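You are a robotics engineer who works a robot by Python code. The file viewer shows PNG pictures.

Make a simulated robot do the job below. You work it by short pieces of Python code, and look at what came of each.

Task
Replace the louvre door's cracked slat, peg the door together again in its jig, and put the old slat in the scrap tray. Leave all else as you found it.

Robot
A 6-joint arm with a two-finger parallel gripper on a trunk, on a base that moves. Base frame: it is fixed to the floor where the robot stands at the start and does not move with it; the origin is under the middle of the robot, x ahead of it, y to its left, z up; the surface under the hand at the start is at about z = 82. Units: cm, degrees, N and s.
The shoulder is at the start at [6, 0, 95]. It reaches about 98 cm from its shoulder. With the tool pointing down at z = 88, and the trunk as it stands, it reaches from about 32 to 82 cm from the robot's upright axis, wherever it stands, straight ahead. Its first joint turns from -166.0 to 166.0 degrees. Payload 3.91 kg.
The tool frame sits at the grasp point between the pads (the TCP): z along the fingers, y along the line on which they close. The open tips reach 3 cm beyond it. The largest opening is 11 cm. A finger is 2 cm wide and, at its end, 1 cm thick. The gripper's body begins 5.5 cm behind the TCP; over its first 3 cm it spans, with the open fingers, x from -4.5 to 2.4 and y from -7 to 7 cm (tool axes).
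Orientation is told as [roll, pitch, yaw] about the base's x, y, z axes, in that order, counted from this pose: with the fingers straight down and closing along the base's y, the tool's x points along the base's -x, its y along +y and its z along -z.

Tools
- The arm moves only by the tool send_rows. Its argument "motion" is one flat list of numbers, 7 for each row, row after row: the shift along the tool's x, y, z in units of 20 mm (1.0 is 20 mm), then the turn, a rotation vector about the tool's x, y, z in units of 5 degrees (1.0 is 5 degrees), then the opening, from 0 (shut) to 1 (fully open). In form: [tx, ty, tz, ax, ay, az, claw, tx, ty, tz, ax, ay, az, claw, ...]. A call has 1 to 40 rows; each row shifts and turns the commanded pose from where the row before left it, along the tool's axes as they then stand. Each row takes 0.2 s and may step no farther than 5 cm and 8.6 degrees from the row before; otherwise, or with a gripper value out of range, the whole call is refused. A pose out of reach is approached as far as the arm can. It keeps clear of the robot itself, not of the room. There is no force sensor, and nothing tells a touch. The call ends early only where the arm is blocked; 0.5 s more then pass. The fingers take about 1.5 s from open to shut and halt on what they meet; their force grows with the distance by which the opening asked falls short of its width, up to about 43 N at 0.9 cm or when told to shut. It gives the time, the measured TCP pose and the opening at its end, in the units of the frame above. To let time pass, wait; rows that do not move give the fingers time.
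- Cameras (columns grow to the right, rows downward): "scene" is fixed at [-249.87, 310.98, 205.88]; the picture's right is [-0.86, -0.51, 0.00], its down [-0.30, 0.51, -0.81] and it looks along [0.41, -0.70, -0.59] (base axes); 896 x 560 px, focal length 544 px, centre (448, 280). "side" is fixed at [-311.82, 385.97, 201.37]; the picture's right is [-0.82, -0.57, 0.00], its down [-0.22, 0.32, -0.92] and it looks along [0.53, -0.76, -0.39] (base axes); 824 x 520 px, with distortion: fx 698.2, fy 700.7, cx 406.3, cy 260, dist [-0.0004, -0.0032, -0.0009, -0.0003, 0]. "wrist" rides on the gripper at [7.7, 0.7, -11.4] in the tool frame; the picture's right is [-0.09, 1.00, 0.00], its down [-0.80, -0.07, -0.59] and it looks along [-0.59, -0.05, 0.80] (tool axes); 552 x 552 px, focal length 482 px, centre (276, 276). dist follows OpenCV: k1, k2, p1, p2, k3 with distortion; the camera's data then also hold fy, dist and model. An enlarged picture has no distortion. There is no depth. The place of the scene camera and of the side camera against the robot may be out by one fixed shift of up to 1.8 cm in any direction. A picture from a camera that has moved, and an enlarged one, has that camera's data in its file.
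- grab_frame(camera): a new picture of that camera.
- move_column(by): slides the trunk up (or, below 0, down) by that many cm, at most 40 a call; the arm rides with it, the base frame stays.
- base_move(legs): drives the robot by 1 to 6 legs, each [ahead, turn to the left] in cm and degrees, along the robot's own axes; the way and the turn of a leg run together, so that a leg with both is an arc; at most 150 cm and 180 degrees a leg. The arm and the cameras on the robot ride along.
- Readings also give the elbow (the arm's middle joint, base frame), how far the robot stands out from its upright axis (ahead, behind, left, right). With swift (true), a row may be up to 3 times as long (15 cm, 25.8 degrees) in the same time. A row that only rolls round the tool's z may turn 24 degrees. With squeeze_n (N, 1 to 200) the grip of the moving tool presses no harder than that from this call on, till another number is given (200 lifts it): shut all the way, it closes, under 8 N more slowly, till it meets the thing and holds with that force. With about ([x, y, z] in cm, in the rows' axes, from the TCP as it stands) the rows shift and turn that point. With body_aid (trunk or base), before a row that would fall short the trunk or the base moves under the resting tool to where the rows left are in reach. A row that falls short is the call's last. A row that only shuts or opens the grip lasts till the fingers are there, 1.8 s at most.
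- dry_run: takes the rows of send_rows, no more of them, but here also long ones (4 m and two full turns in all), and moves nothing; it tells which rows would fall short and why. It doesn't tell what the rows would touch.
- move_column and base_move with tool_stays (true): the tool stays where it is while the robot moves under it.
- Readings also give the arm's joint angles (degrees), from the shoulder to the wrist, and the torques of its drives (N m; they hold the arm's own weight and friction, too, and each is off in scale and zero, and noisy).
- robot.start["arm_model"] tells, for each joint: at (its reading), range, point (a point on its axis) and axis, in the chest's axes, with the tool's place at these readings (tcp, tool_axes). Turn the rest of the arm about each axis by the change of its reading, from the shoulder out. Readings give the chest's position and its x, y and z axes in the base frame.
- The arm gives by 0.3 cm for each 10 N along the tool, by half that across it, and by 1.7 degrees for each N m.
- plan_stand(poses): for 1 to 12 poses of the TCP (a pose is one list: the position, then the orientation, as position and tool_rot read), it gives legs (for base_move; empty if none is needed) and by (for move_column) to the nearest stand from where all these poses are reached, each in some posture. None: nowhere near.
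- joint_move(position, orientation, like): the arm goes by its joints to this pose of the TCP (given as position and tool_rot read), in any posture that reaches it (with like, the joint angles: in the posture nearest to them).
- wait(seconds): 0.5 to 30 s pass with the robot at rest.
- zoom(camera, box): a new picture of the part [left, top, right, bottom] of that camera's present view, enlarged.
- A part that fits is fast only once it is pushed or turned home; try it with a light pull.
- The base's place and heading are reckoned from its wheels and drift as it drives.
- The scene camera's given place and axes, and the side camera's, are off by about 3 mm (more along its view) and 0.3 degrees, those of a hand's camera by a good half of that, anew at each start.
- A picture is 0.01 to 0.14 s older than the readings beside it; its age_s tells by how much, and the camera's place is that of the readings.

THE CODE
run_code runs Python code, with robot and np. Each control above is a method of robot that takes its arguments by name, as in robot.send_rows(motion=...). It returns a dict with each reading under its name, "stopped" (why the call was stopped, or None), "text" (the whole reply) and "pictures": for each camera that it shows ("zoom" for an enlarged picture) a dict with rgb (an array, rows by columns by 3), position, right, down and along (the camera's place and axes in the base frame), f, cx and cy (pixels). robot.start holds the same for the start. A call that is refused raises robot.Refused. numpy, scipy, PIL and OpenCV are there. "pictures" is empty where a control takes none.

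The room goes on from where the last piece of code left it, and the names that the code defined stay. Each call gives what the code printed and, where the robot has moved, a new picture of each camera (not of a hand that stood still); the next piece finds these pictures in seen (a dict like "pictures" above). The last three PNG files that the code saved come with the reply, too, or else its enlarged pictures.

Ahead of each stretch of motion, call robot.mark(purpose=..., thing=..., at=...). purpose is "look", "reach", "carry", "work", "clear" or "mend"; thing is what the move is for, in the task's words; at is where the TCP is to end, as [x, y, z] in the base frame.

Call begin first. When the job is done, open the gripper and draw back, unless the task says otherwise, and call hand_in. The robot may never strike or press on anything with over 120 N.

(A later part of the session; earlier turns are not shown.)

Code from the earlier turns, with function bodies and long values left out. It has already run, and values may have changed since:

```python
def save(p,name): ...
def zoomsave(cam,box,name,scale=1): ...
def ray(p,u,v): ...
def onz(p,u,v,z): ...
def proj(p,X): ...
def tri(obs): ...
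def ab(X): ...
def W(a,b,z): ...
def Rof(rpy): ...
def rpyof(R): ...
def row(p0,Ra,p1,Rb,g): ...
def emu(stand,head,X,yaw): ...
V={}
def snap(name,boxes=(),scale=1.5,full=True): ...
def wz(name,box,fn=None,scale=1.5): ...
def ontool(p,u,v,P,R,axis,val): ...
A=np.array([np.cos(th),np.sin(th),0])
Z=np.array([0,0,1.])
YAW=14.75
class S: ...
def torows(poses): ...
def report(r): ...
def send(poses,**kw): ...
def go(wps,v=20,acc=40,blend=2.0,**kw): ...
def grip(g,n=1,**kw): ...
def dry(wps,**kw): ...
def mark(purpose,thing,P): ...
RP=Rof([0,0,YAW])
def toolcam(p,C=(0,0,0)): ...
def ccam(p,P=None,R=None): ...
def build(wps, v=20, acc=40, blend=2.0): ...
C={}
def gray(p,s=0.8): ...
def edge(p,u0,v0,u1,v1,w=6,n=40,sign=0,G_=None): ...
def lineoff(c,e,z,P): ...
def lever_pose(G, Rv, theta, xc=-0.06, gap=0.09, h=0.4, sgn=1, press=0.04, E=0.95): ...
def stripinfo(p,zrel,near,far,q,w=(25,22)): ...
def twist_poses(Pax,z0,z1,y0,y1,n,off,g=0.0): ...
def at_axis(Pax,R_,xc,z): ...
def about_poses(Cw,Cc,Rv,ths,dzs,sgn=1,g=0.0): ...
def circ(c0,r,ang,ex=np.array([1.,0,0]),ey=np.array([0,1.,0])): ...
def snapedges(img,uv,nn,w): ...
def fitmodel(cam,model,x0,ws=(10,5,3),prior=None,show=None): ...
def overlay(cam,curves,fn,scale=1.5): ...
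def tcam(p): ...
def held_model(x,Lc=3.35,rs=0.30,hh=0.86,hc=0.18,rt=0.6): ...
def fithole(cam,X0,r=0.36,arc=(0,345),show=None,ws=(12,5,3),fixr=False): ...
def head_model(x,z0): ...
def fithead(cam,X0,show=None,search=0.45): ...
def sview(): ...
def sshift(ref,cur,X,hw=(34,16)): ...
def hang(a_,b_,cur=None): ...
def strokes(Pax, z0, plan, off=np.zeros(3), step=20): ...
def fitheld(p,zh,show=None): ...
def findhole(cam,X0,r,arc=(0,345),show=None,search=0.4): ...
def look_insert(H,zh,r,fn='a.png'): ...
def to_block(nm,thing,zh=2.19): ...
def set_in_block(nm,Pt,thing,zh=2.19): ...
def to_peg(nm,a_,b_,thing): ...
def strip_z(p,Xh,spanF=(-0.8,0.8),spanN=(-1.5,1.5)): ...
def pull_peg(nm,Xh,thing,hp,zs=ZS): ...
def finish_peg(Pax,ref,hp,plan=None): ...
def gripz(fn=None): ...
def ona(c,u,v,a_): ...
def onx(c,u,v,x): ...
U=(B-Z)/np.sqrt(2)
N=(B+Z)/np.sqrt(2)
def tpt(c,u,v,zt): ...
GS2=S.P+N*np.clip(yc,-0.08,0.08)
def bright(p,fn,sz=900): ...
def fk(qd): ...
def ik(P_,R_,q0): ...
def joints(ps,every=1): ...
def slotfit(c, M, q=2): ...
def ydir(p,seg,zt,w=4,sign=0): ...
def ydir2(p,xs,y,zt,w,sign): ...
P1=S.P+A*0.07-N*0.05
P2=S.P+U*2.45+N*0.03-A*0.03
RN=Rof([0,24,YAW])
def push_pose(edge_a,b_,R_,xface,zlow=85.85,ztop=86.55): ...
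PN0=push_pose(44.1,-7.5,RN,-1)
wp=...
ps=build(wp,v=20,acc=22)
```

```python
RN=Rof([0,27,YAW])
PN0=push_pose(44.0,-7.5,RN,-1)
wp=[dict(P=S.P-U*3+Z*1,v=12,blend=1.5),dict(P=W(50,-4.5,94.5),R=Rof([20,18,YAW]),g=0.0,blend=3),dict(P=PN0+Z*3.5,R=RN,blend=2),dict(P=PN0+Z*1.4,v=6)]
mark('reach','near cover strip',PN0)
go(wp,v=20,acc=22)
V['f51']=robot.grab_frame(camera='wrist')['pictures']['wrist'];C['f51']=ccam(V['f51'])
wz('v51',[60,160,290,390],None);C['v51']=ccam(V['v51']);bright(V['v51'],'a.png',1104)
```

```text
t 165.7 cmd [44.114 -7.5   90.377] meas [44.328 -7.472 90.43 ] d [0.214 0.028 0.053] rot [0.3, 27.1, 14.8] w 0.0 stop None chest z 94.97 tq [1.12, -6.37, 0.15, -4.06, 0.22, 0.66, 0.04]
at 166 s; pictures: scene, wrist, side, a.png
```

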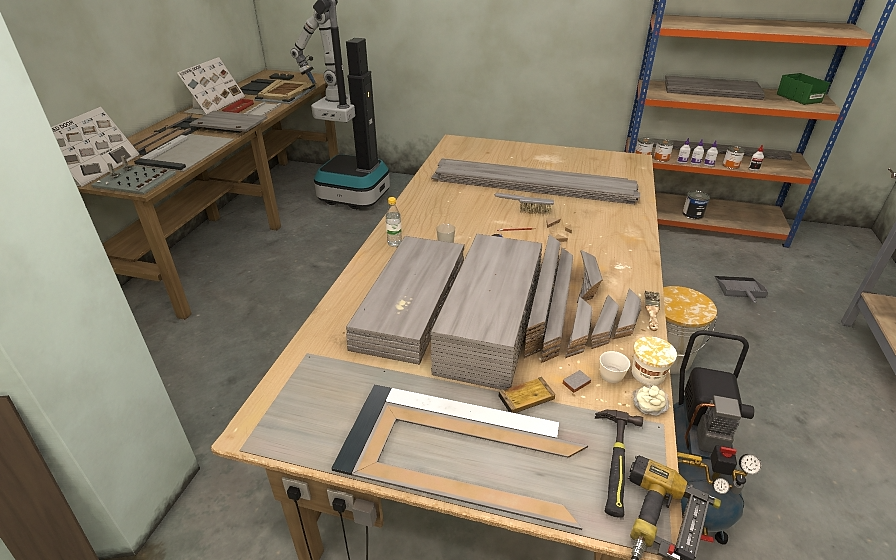

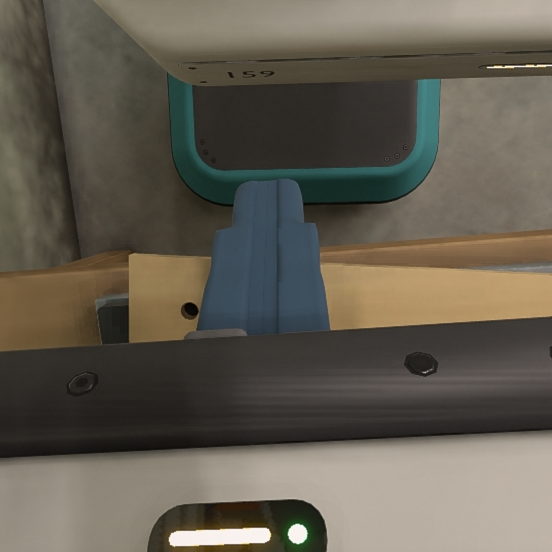

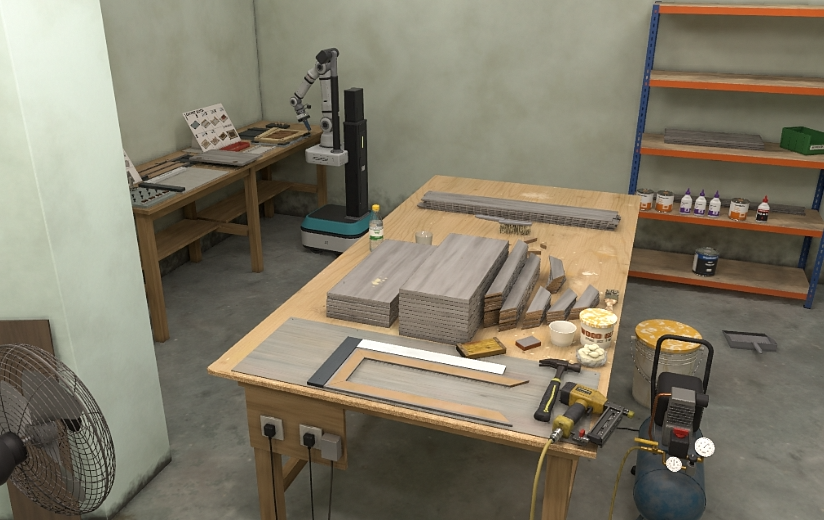

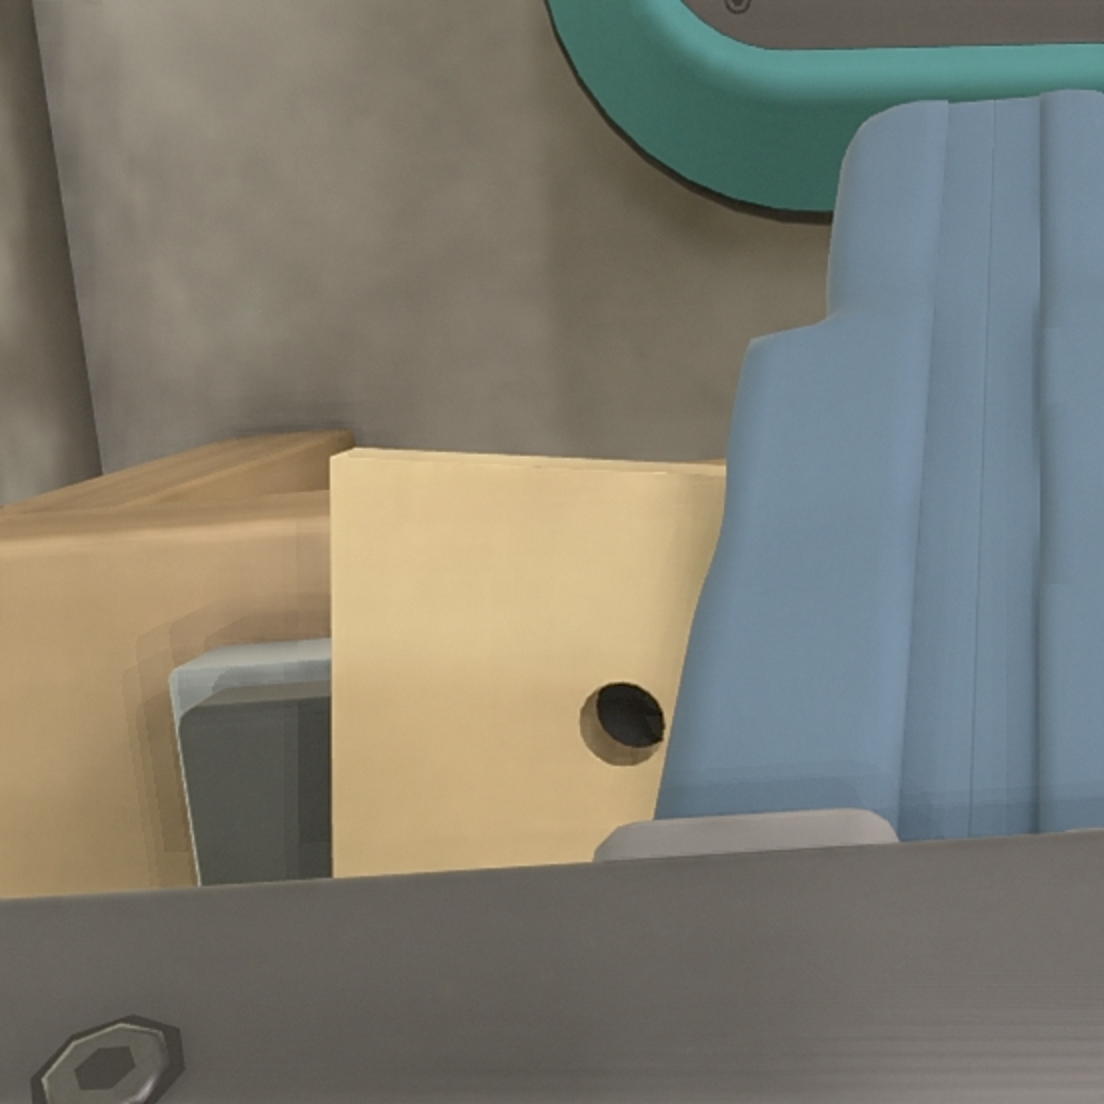

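```python
c=C['v51'];print(ab(onz(c,331/2,456/2,86.55)),ab(onz(c,720/2,476/2,86.55)),'hole',ab(onz(c,622/2,724/2,86.55)))
PN1=push_pose(48.0,-7.5,RN,-1)
mark('work','near cover strip',push_pose(48.55,-7.5,RN,-1))
go([dict(P=PN0,v=5,blend=0.4),dict(P=PN1,v=3.5)])
wz('v52',[90,170,274,354],None);C['v52']=ccam(V['v52']);bright(V['v52'],'a.png',1104)
wz('v52b',[310,150,494,334],None);C['v52b']=ccam(V['v52b']);bright(V['v52b'],'b.png',828)
zoomsave('side',[283,118,315,138],'c.png',1.2)
```

```text
[ 44.12  -12.884  86.55 ] [44.494 -9.915 86.55 ] hole [ 46.368 -10.876  86.55 ]
t 167.7 cmd [48.114 -7.5   88.977] meas [48.338 -7.483 89.11 ] d [0.223 0.017 0.133] rot [0.3, 27.1, 14.8] w 0.0 stop None chest z 94.97 tq [1.57, -7.1, 0.1, -3.55, 0.19, 0.51, 0.0]
at 168 s; pictures: scene, wrist, side, a.png, b.png, c.png
```

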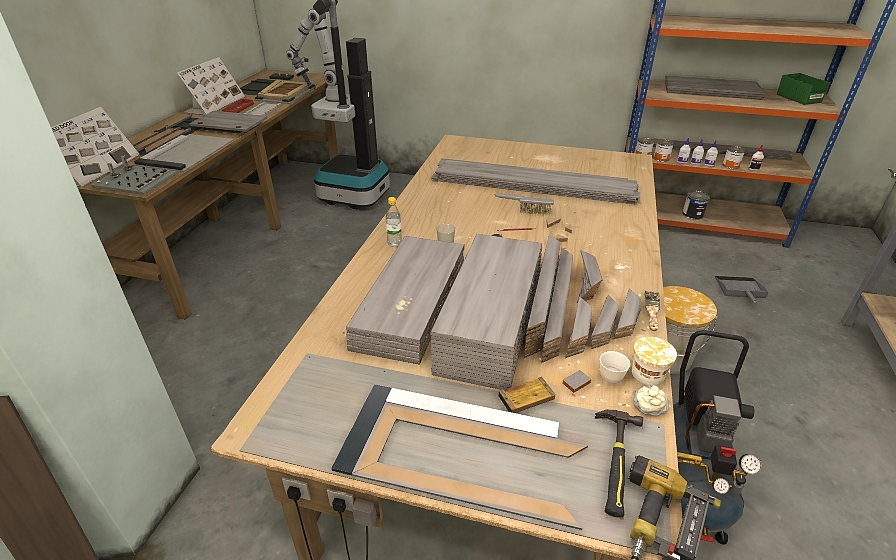

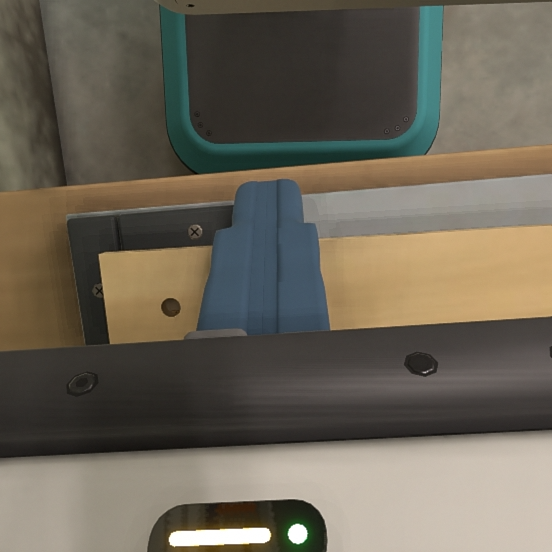

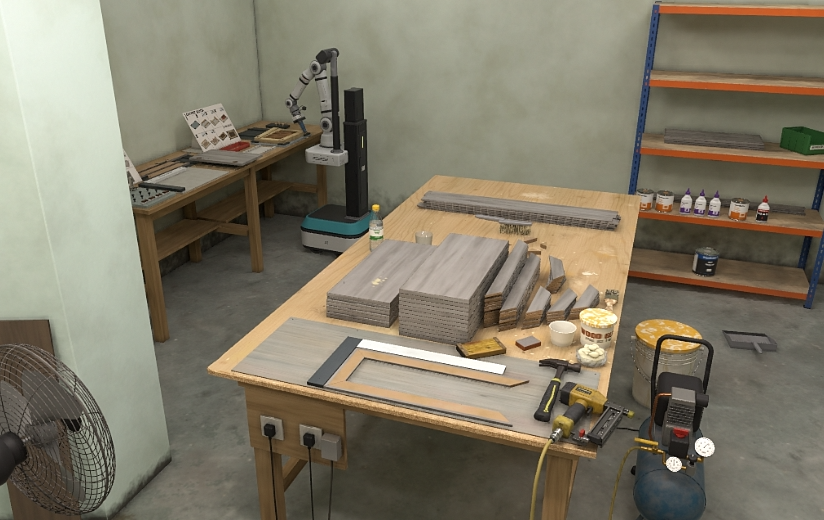

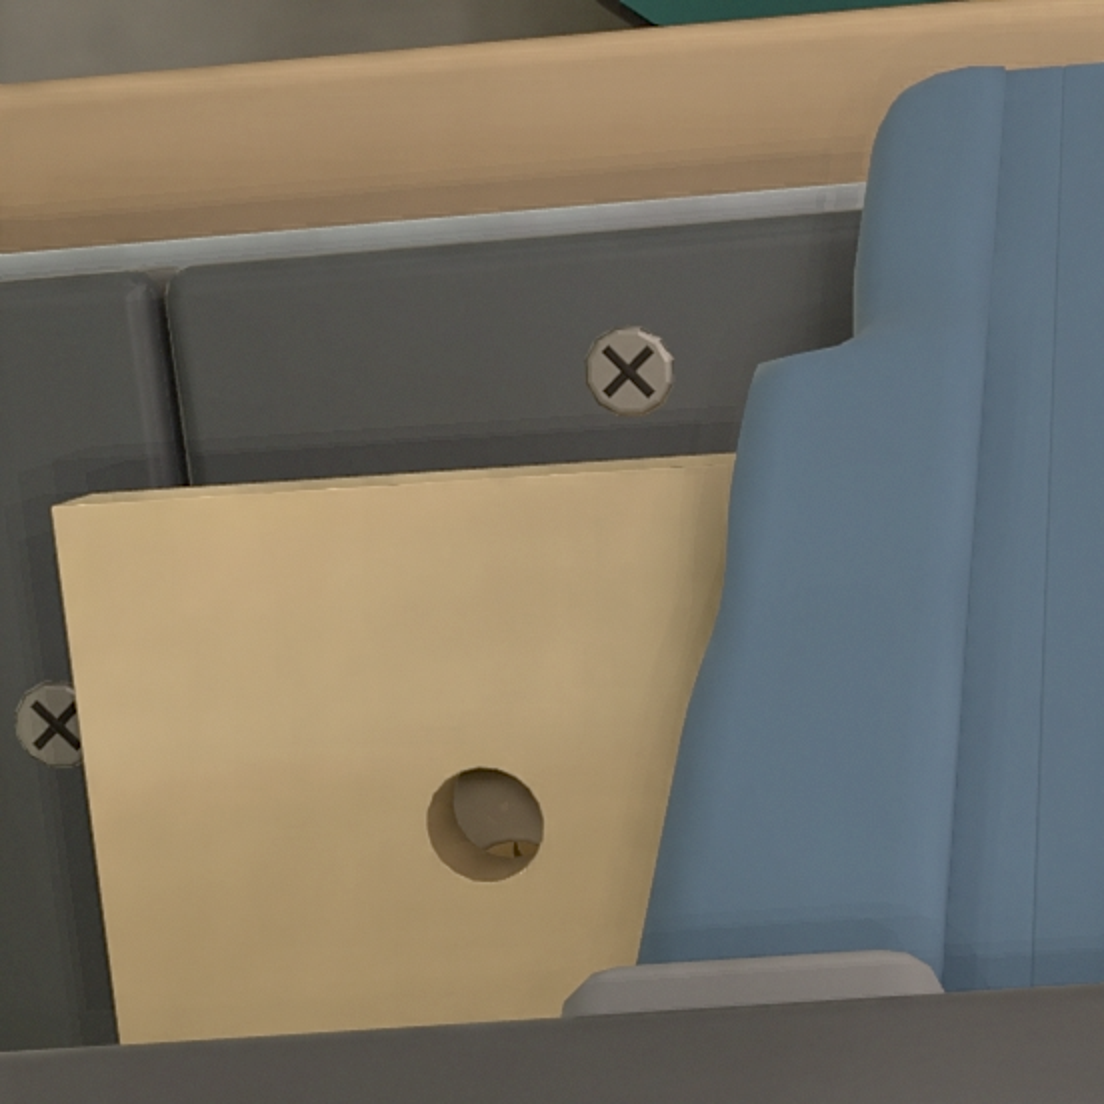

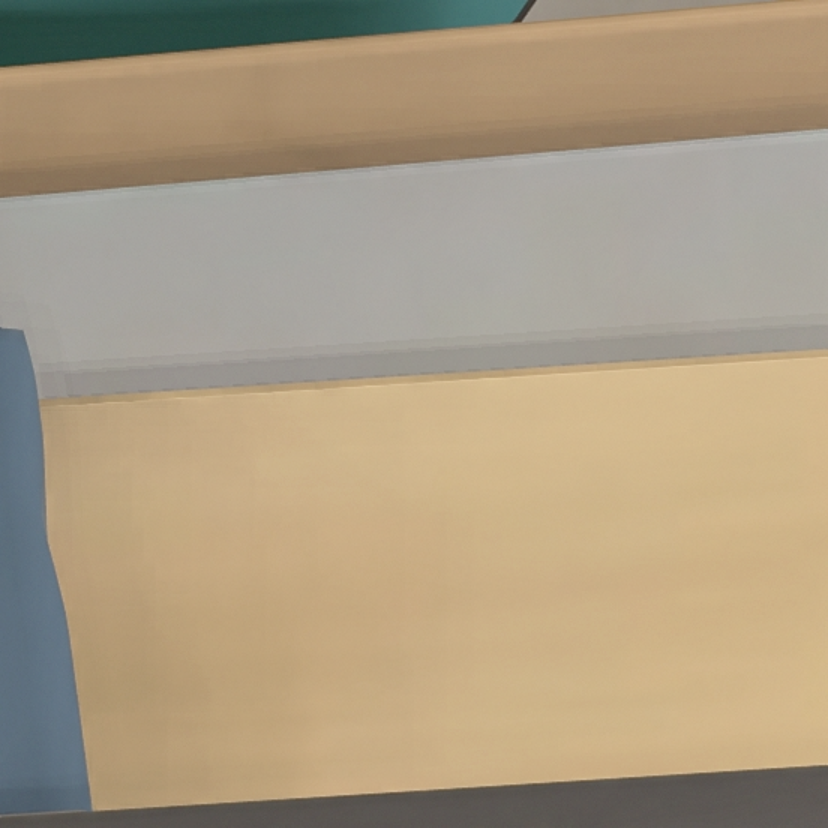

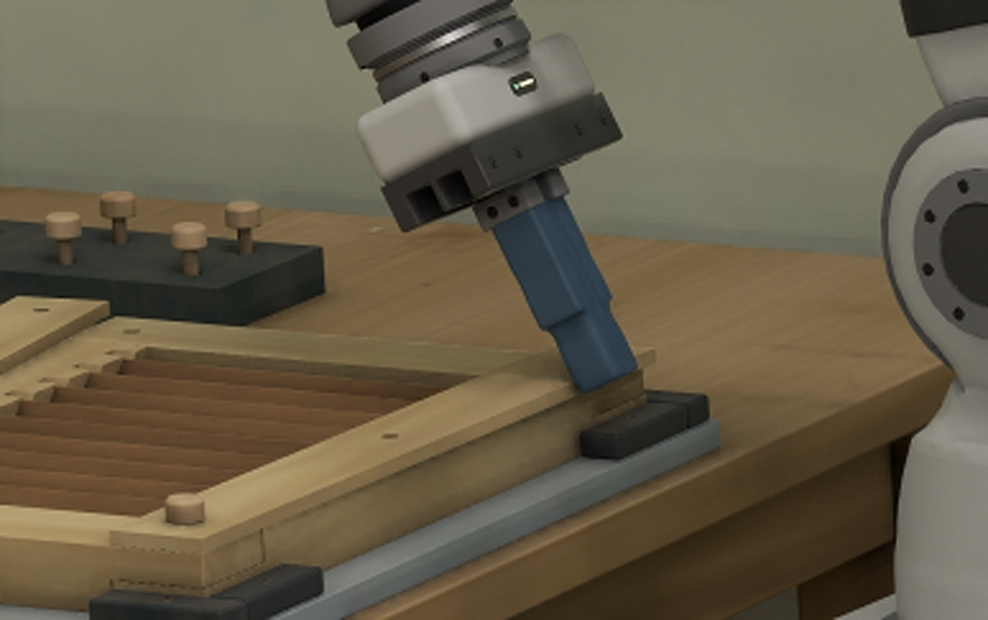

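```python
go([dict(P=S.P+A*0.45)],v=0.8)
wz('v53',[125,255,217,347],None);C['v53']=ccam(V['v53']);bright(V['v53'],'a.png',1104)
wz('v53b',[90,200,228,338],None);C['v53b']=ccam(V['v53b']);bright(V['v53b'],'b.png',828)
```

```text
t 168.7 cmd [48.564 -7.5   88.977] meas [48.856 -7.558 89.09 ] d [ 0.291 -0.058  0.113] rot [0.3, 27.1, 14.8] w 0.0 stop None chest z 94.98 tq [1.54, -7.82, 0.05, -3.81, 0.17, 0.41, -0.02]
at 169 s; pictures: scene, wrist, side, a.png, b.png
```

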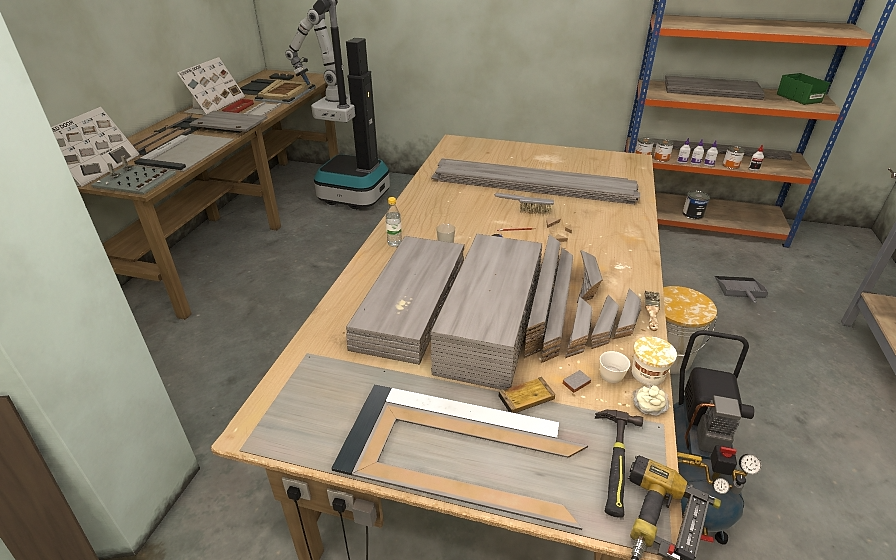

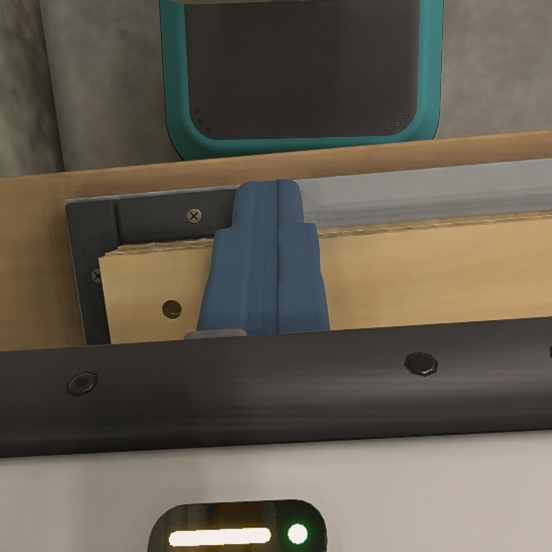

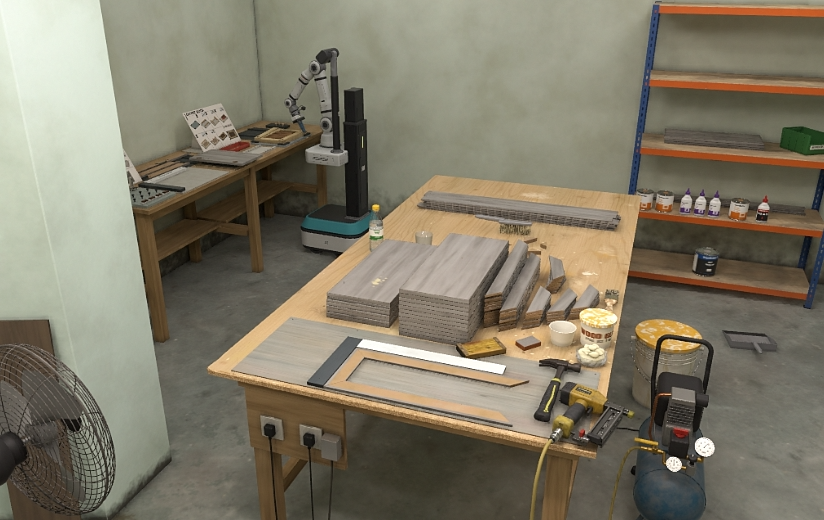

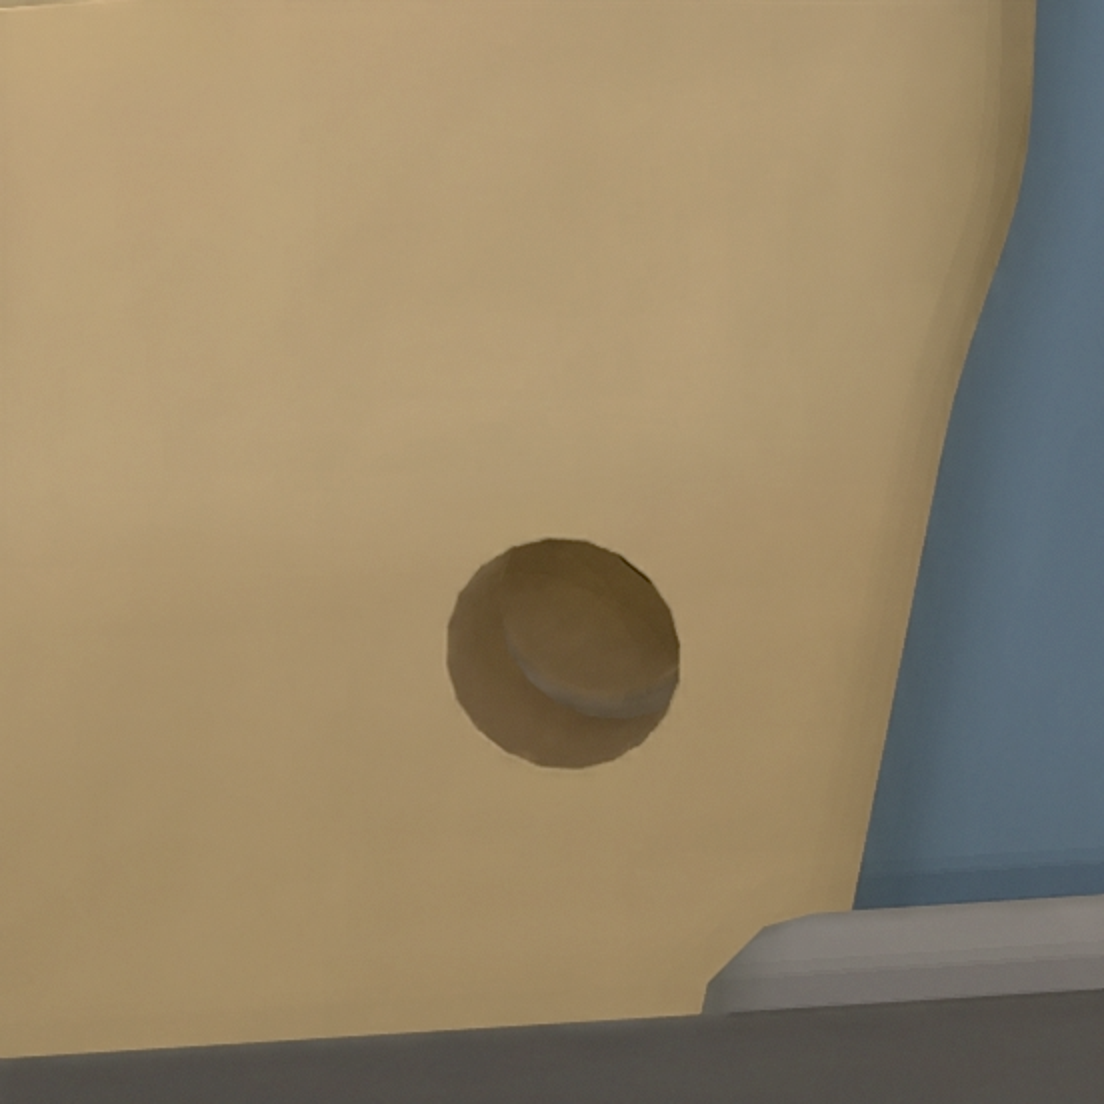

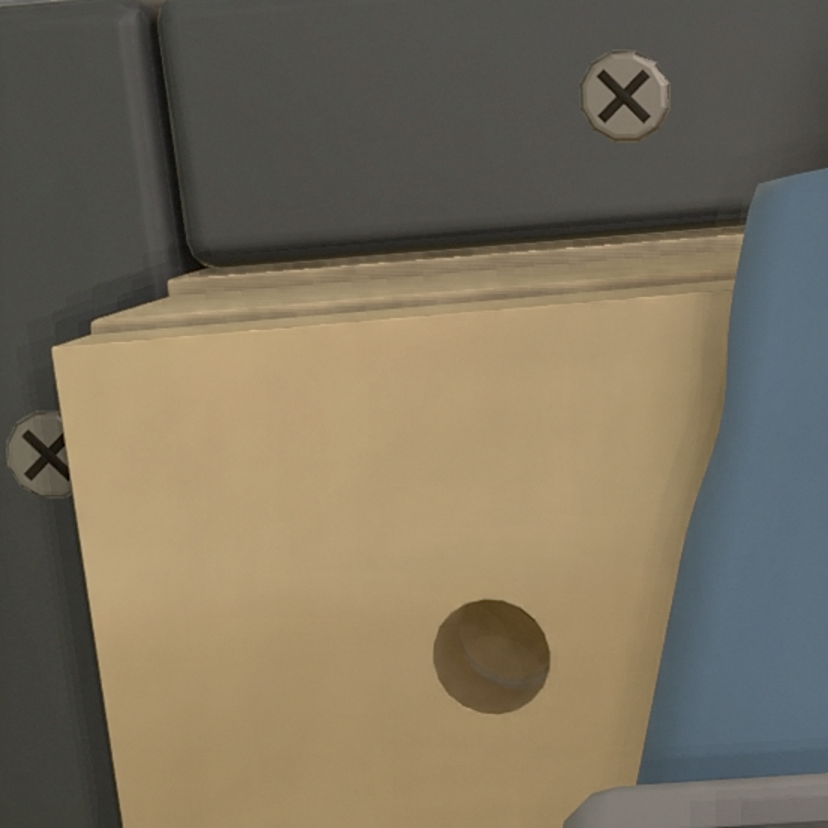

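```python
PF0=W(77.95,-7.5,89.1)
mark('reach','far cover strip',PF0)
go([dict(P=S.P-A*0.35+Z*0.25,v=3,blend=0.15),dict(P=S.P-A*0.4+Z*4,v=12,blend=2),dict(P=W(72.5,-8.5,92.3),R=RP)],v=22,acc=25)
V['f54']=robot.grab_frame(camera='wrist')['pictures']['wrist'];C['f54']=ccam(V['f54'])
u,v=proj(C['f54'],W(70.5,-11.1,85.94));print(u,v)
wz('v54',[u-50,v-50,u+50,v+50],None);C['v54']=ccam(V['v54']);bright(V['v54'],'a.png',828)
wz('v54b',[u-100,v-100,u+120,v+120],None);C['v54b']=ccam(V['v54b']);bright(V['v54b'],'b.png',1104)
```

```text
t 171.5 cmd [72.5 -8.5 92.3] meas [72.776 -8.571 92.23 ] d [ 0.276 -0.071 -0.07 ] rot [-0.1, 0.0, 14.7] w 0.0 stop None chest z 94.97 tq [1.57, -13.39, 0.05, -5.53, 0.3, 0.0, -0.01]
195.5319548849393 120.10261097133031
at 172 s; pictures: scene, wrist, side, a.png, b.png
```

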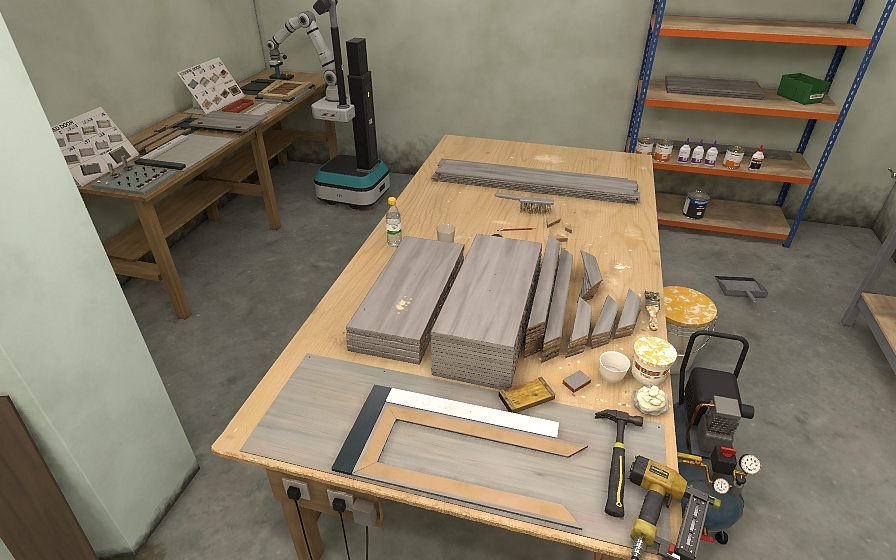

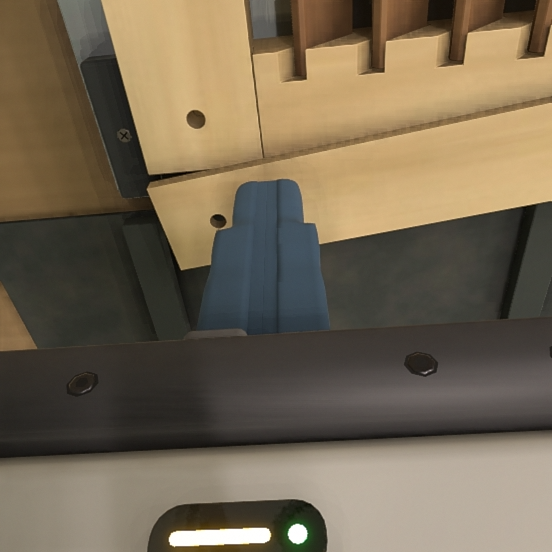

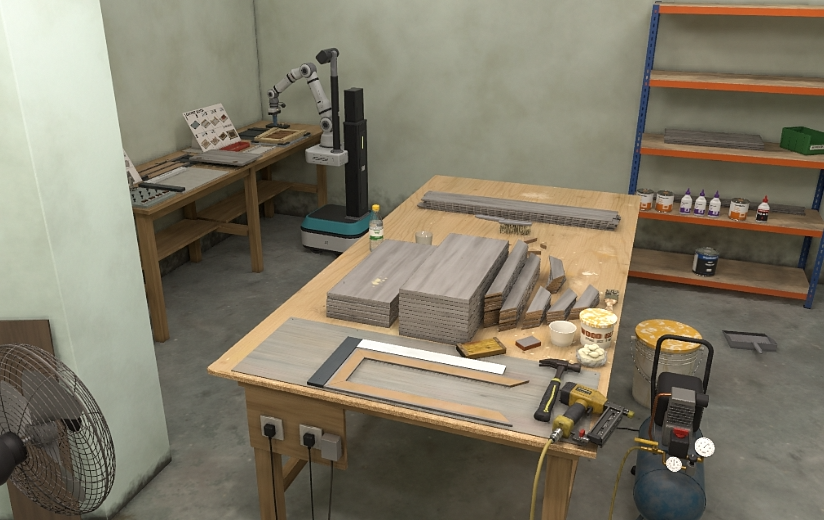

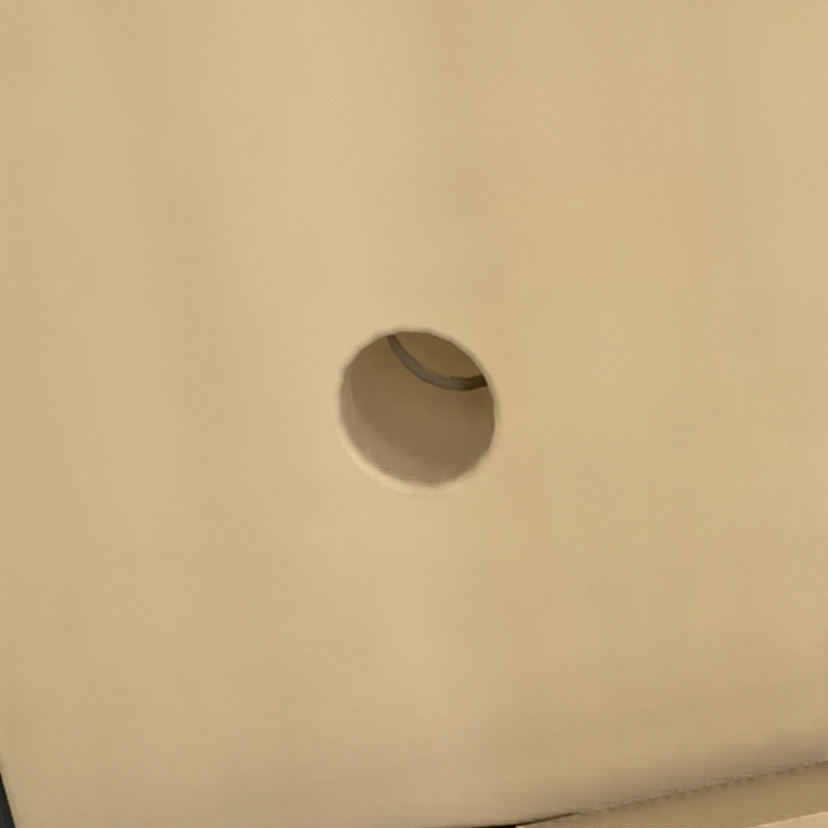

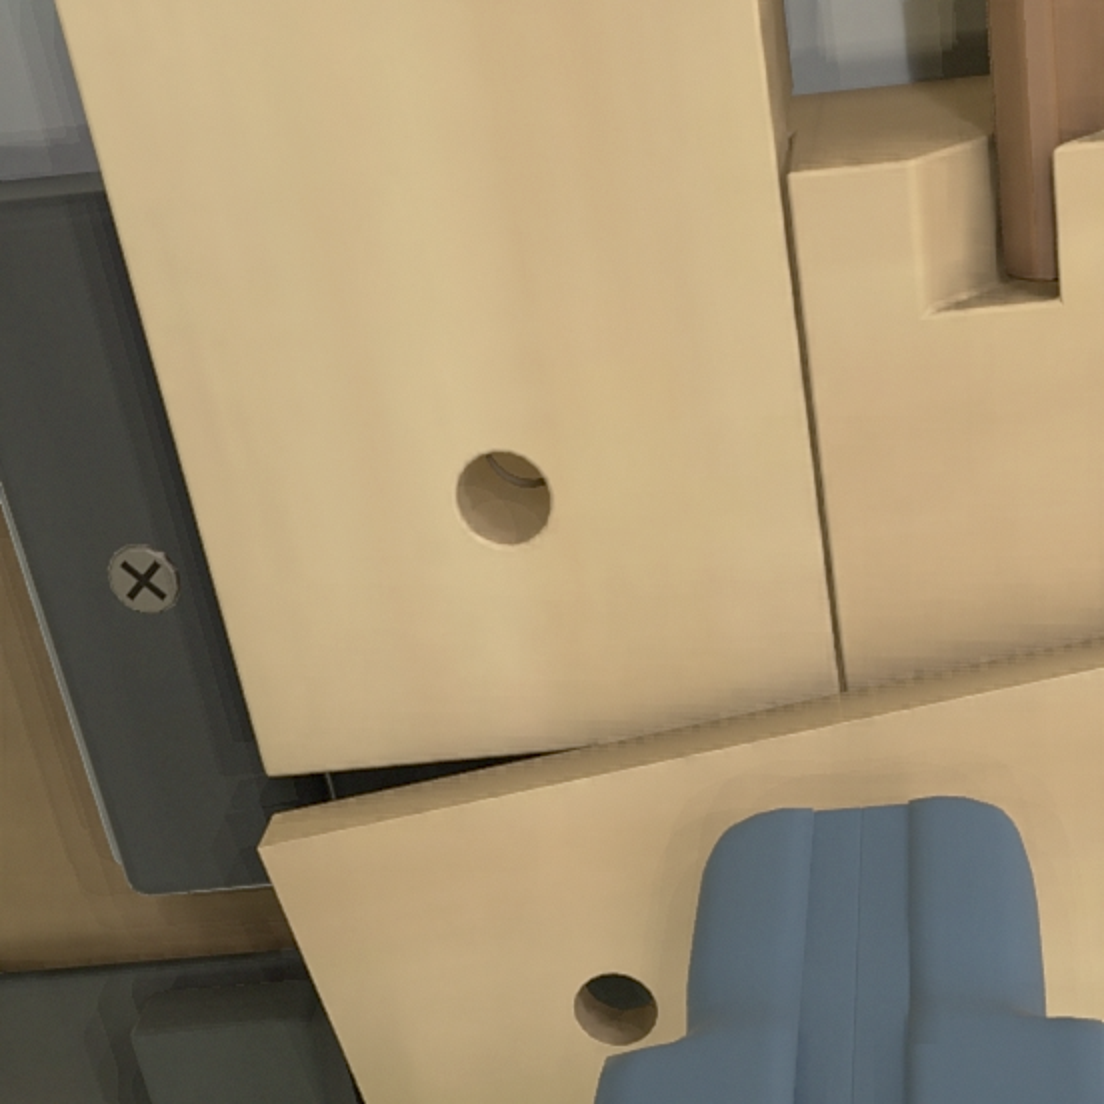

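```python
c=C['v54b'];print('rail hole',ab(onz(c,504/2,497/2,85.94)),'stile inner',ab(onz(c,850/2,167/2,85.94)),'rail end',ab(onz(c,268/2,775/2,85.94)),'strip hole',ab(onz(c,616/2,1008/2,86.54)))
cf=C['f54'];print('strip outer',ab(onz(cf,330,244.5,86.54)),ab(onz(cf,182,269,86.54)))
go([dict(P=PF0+Z*2.6,v=15,blend=1.5),dict(P=PF0,v=6)],acc=25)
mark('work','far cover strip',W(73.45,-7.5,89.1))
go([dict(P=W(74.0,-7.5,89.1),v=3.5)])
wz('v55',[80,20,310,250],None);C['v55']=ccam(V['v55']);bright(V['v55'],'a.png',1104)
wz('v55b',[270,0,500,230],None);C['v55b']=ccam(V['v55b']);bright(V['v55b'],'b.png',1104)
```

```text
rail hole [ 70.466 -11.079  85.94 ] stile inner [68.466 -8.333 85.94 ] rail end [ 72.46  -13.331  85.94 ] strip hole [ 74.439 -10.834  86.54 ]
strip outer [75.975 -6.348 86.54 ] [ 76.672 -12.786  86.54 ]
t 173.3 cmd [77.95 -7.5  89.1 ] meas [78.337 -7.44  89.09 ] d [ 0.387  0.06  -0.01 ] rot [-0.1, 0.0, 14.7] w 0.0 stop None chest z 94.98 tq [1.06, -16.14, -0.06, -5.3, 0.2, 0.0, 0.03]
t 175.0 cmd [74.  -7.5 89.1] meas [74.315 -7.477 89.24 ] d [0.315 0.023 0.14 ] rot [-0.1, -0.1, 14.7] w 0.0 stop None chest z 94.97 tq [1.04, -14.64, -0.04, -5.18, 0.19, 0.12, 0.06]
at 175 s; pictures: scene, wrist, side, a.png, b.png
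```

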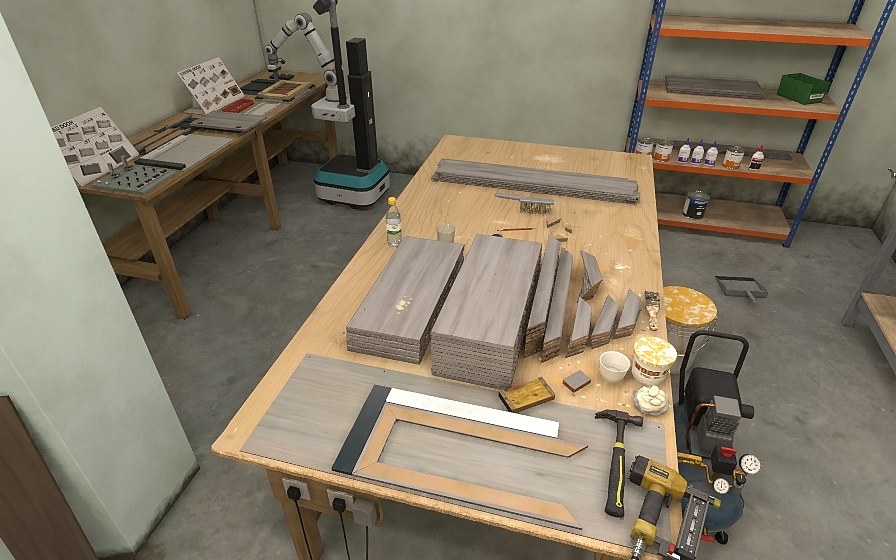

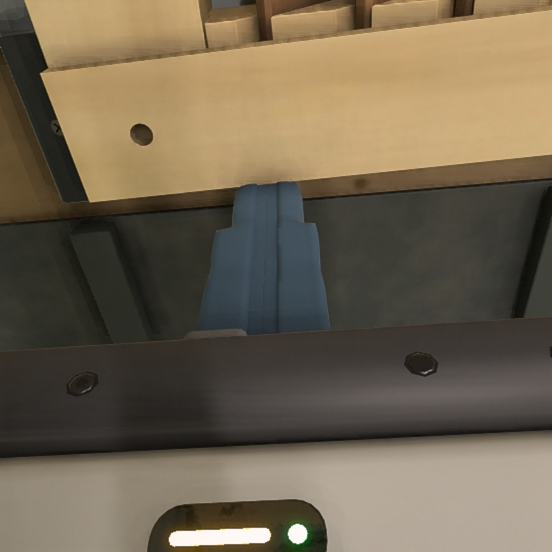

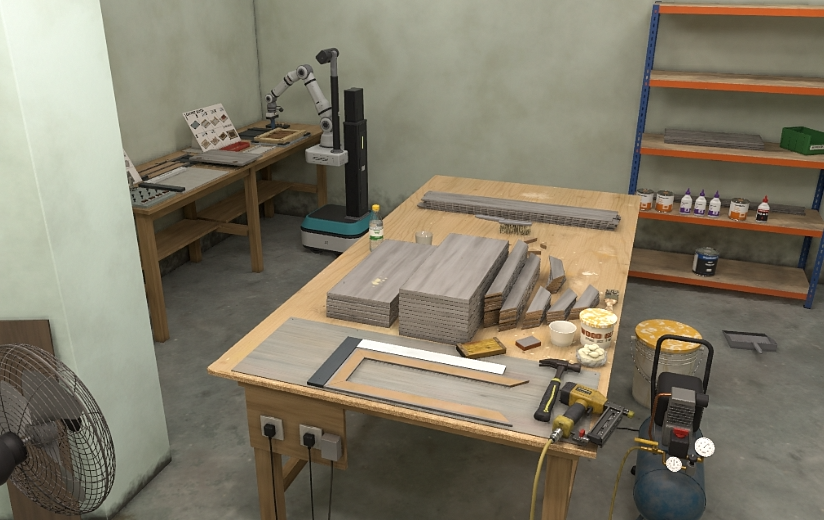

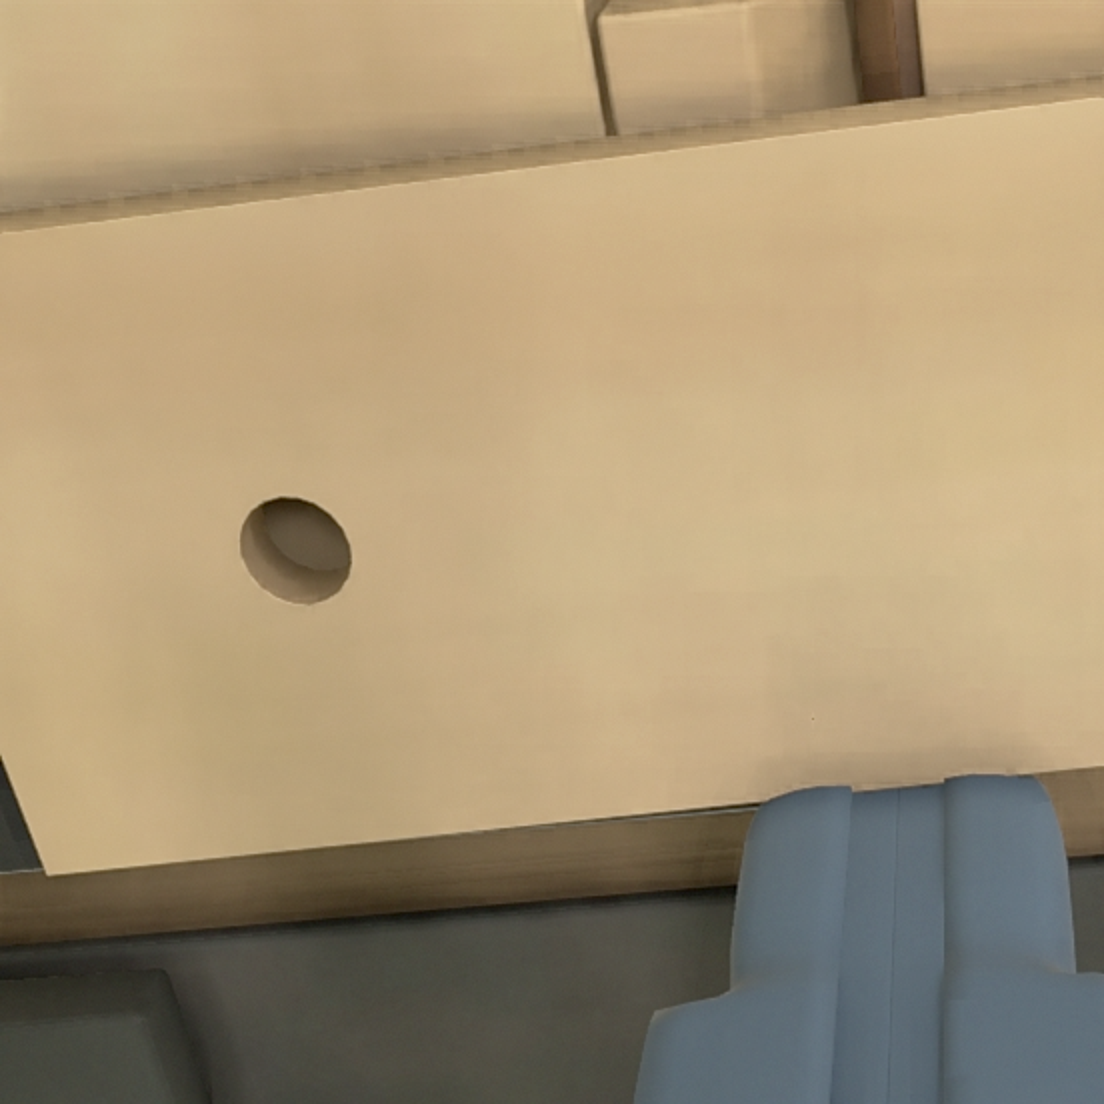

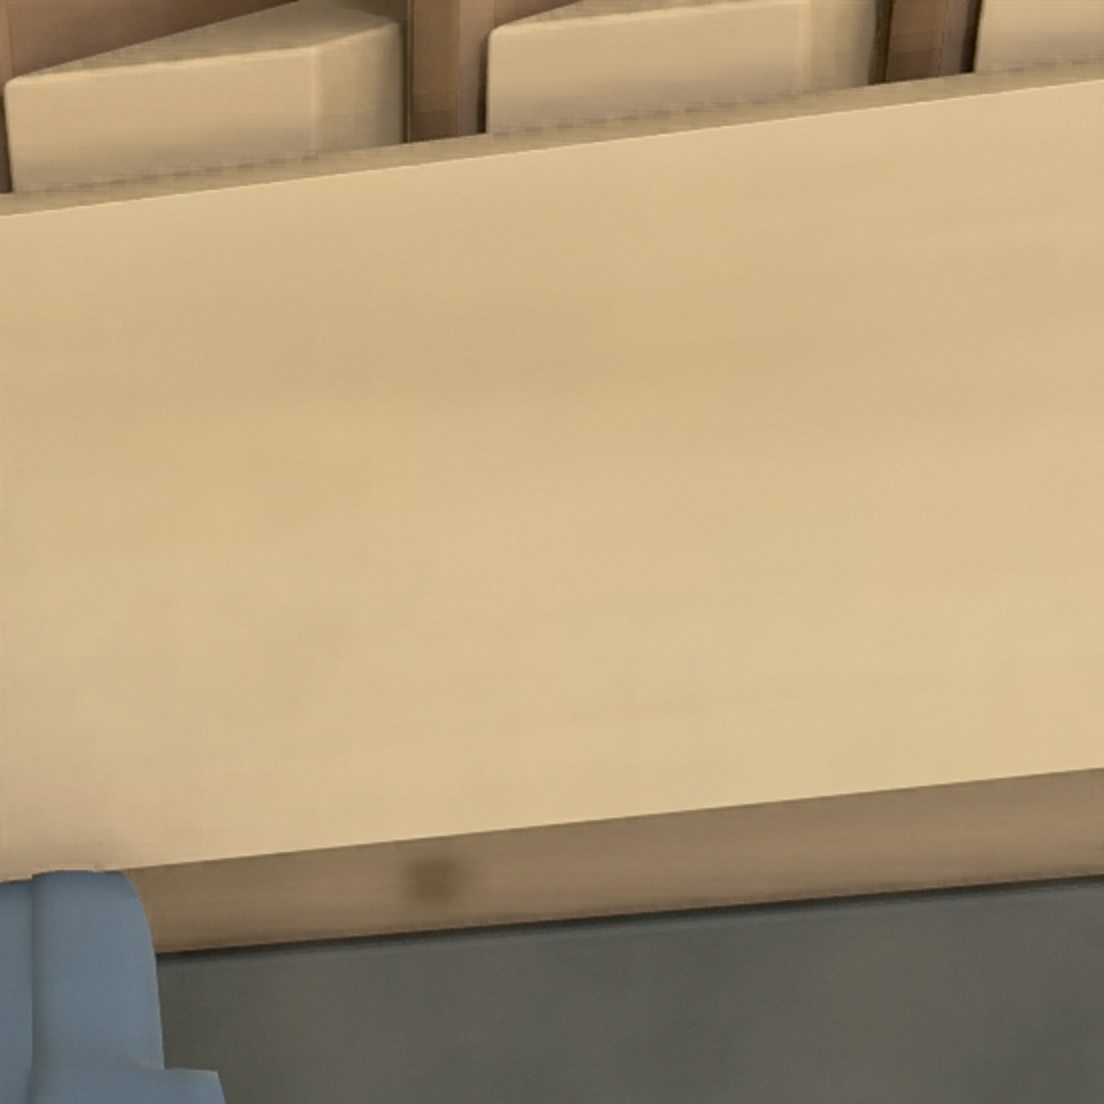

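```python
c=C['v55'];s0=ab(onz(c,660/2,9/2,85.94));s1=ab(onz(c,660/2,153/2,86.54));print(s0,s1,s1[0]-s0[0])
gap=s1[0]-s0[0]
go([dict(P=S.P-A*(gap-0.12))],v=0.8)
wz('v56',[115,25,299,209],None);C['v56']=ccam(V['v56']);bright(V['v56'],'a.png',1104)
```

```text
[68.421 -8.391 85.94 ] [69.04  -8.432 86.54 ] 0.6191653751711925
t 176.3 cmd [73.501 -7.5   89.1  ] meas [73.665 -7.472 89.07 ] d [ 0.164  0.028 -0.03 ] rot [-0.1, 0.0, 14.7] w 0.0 stop None chest z 94.97 tq [1.19, -14.54, -0.05, -5.21, 0.21, 0.03, 0.01]
at 176 s; pictures: scene, wrist, side, a.png
```

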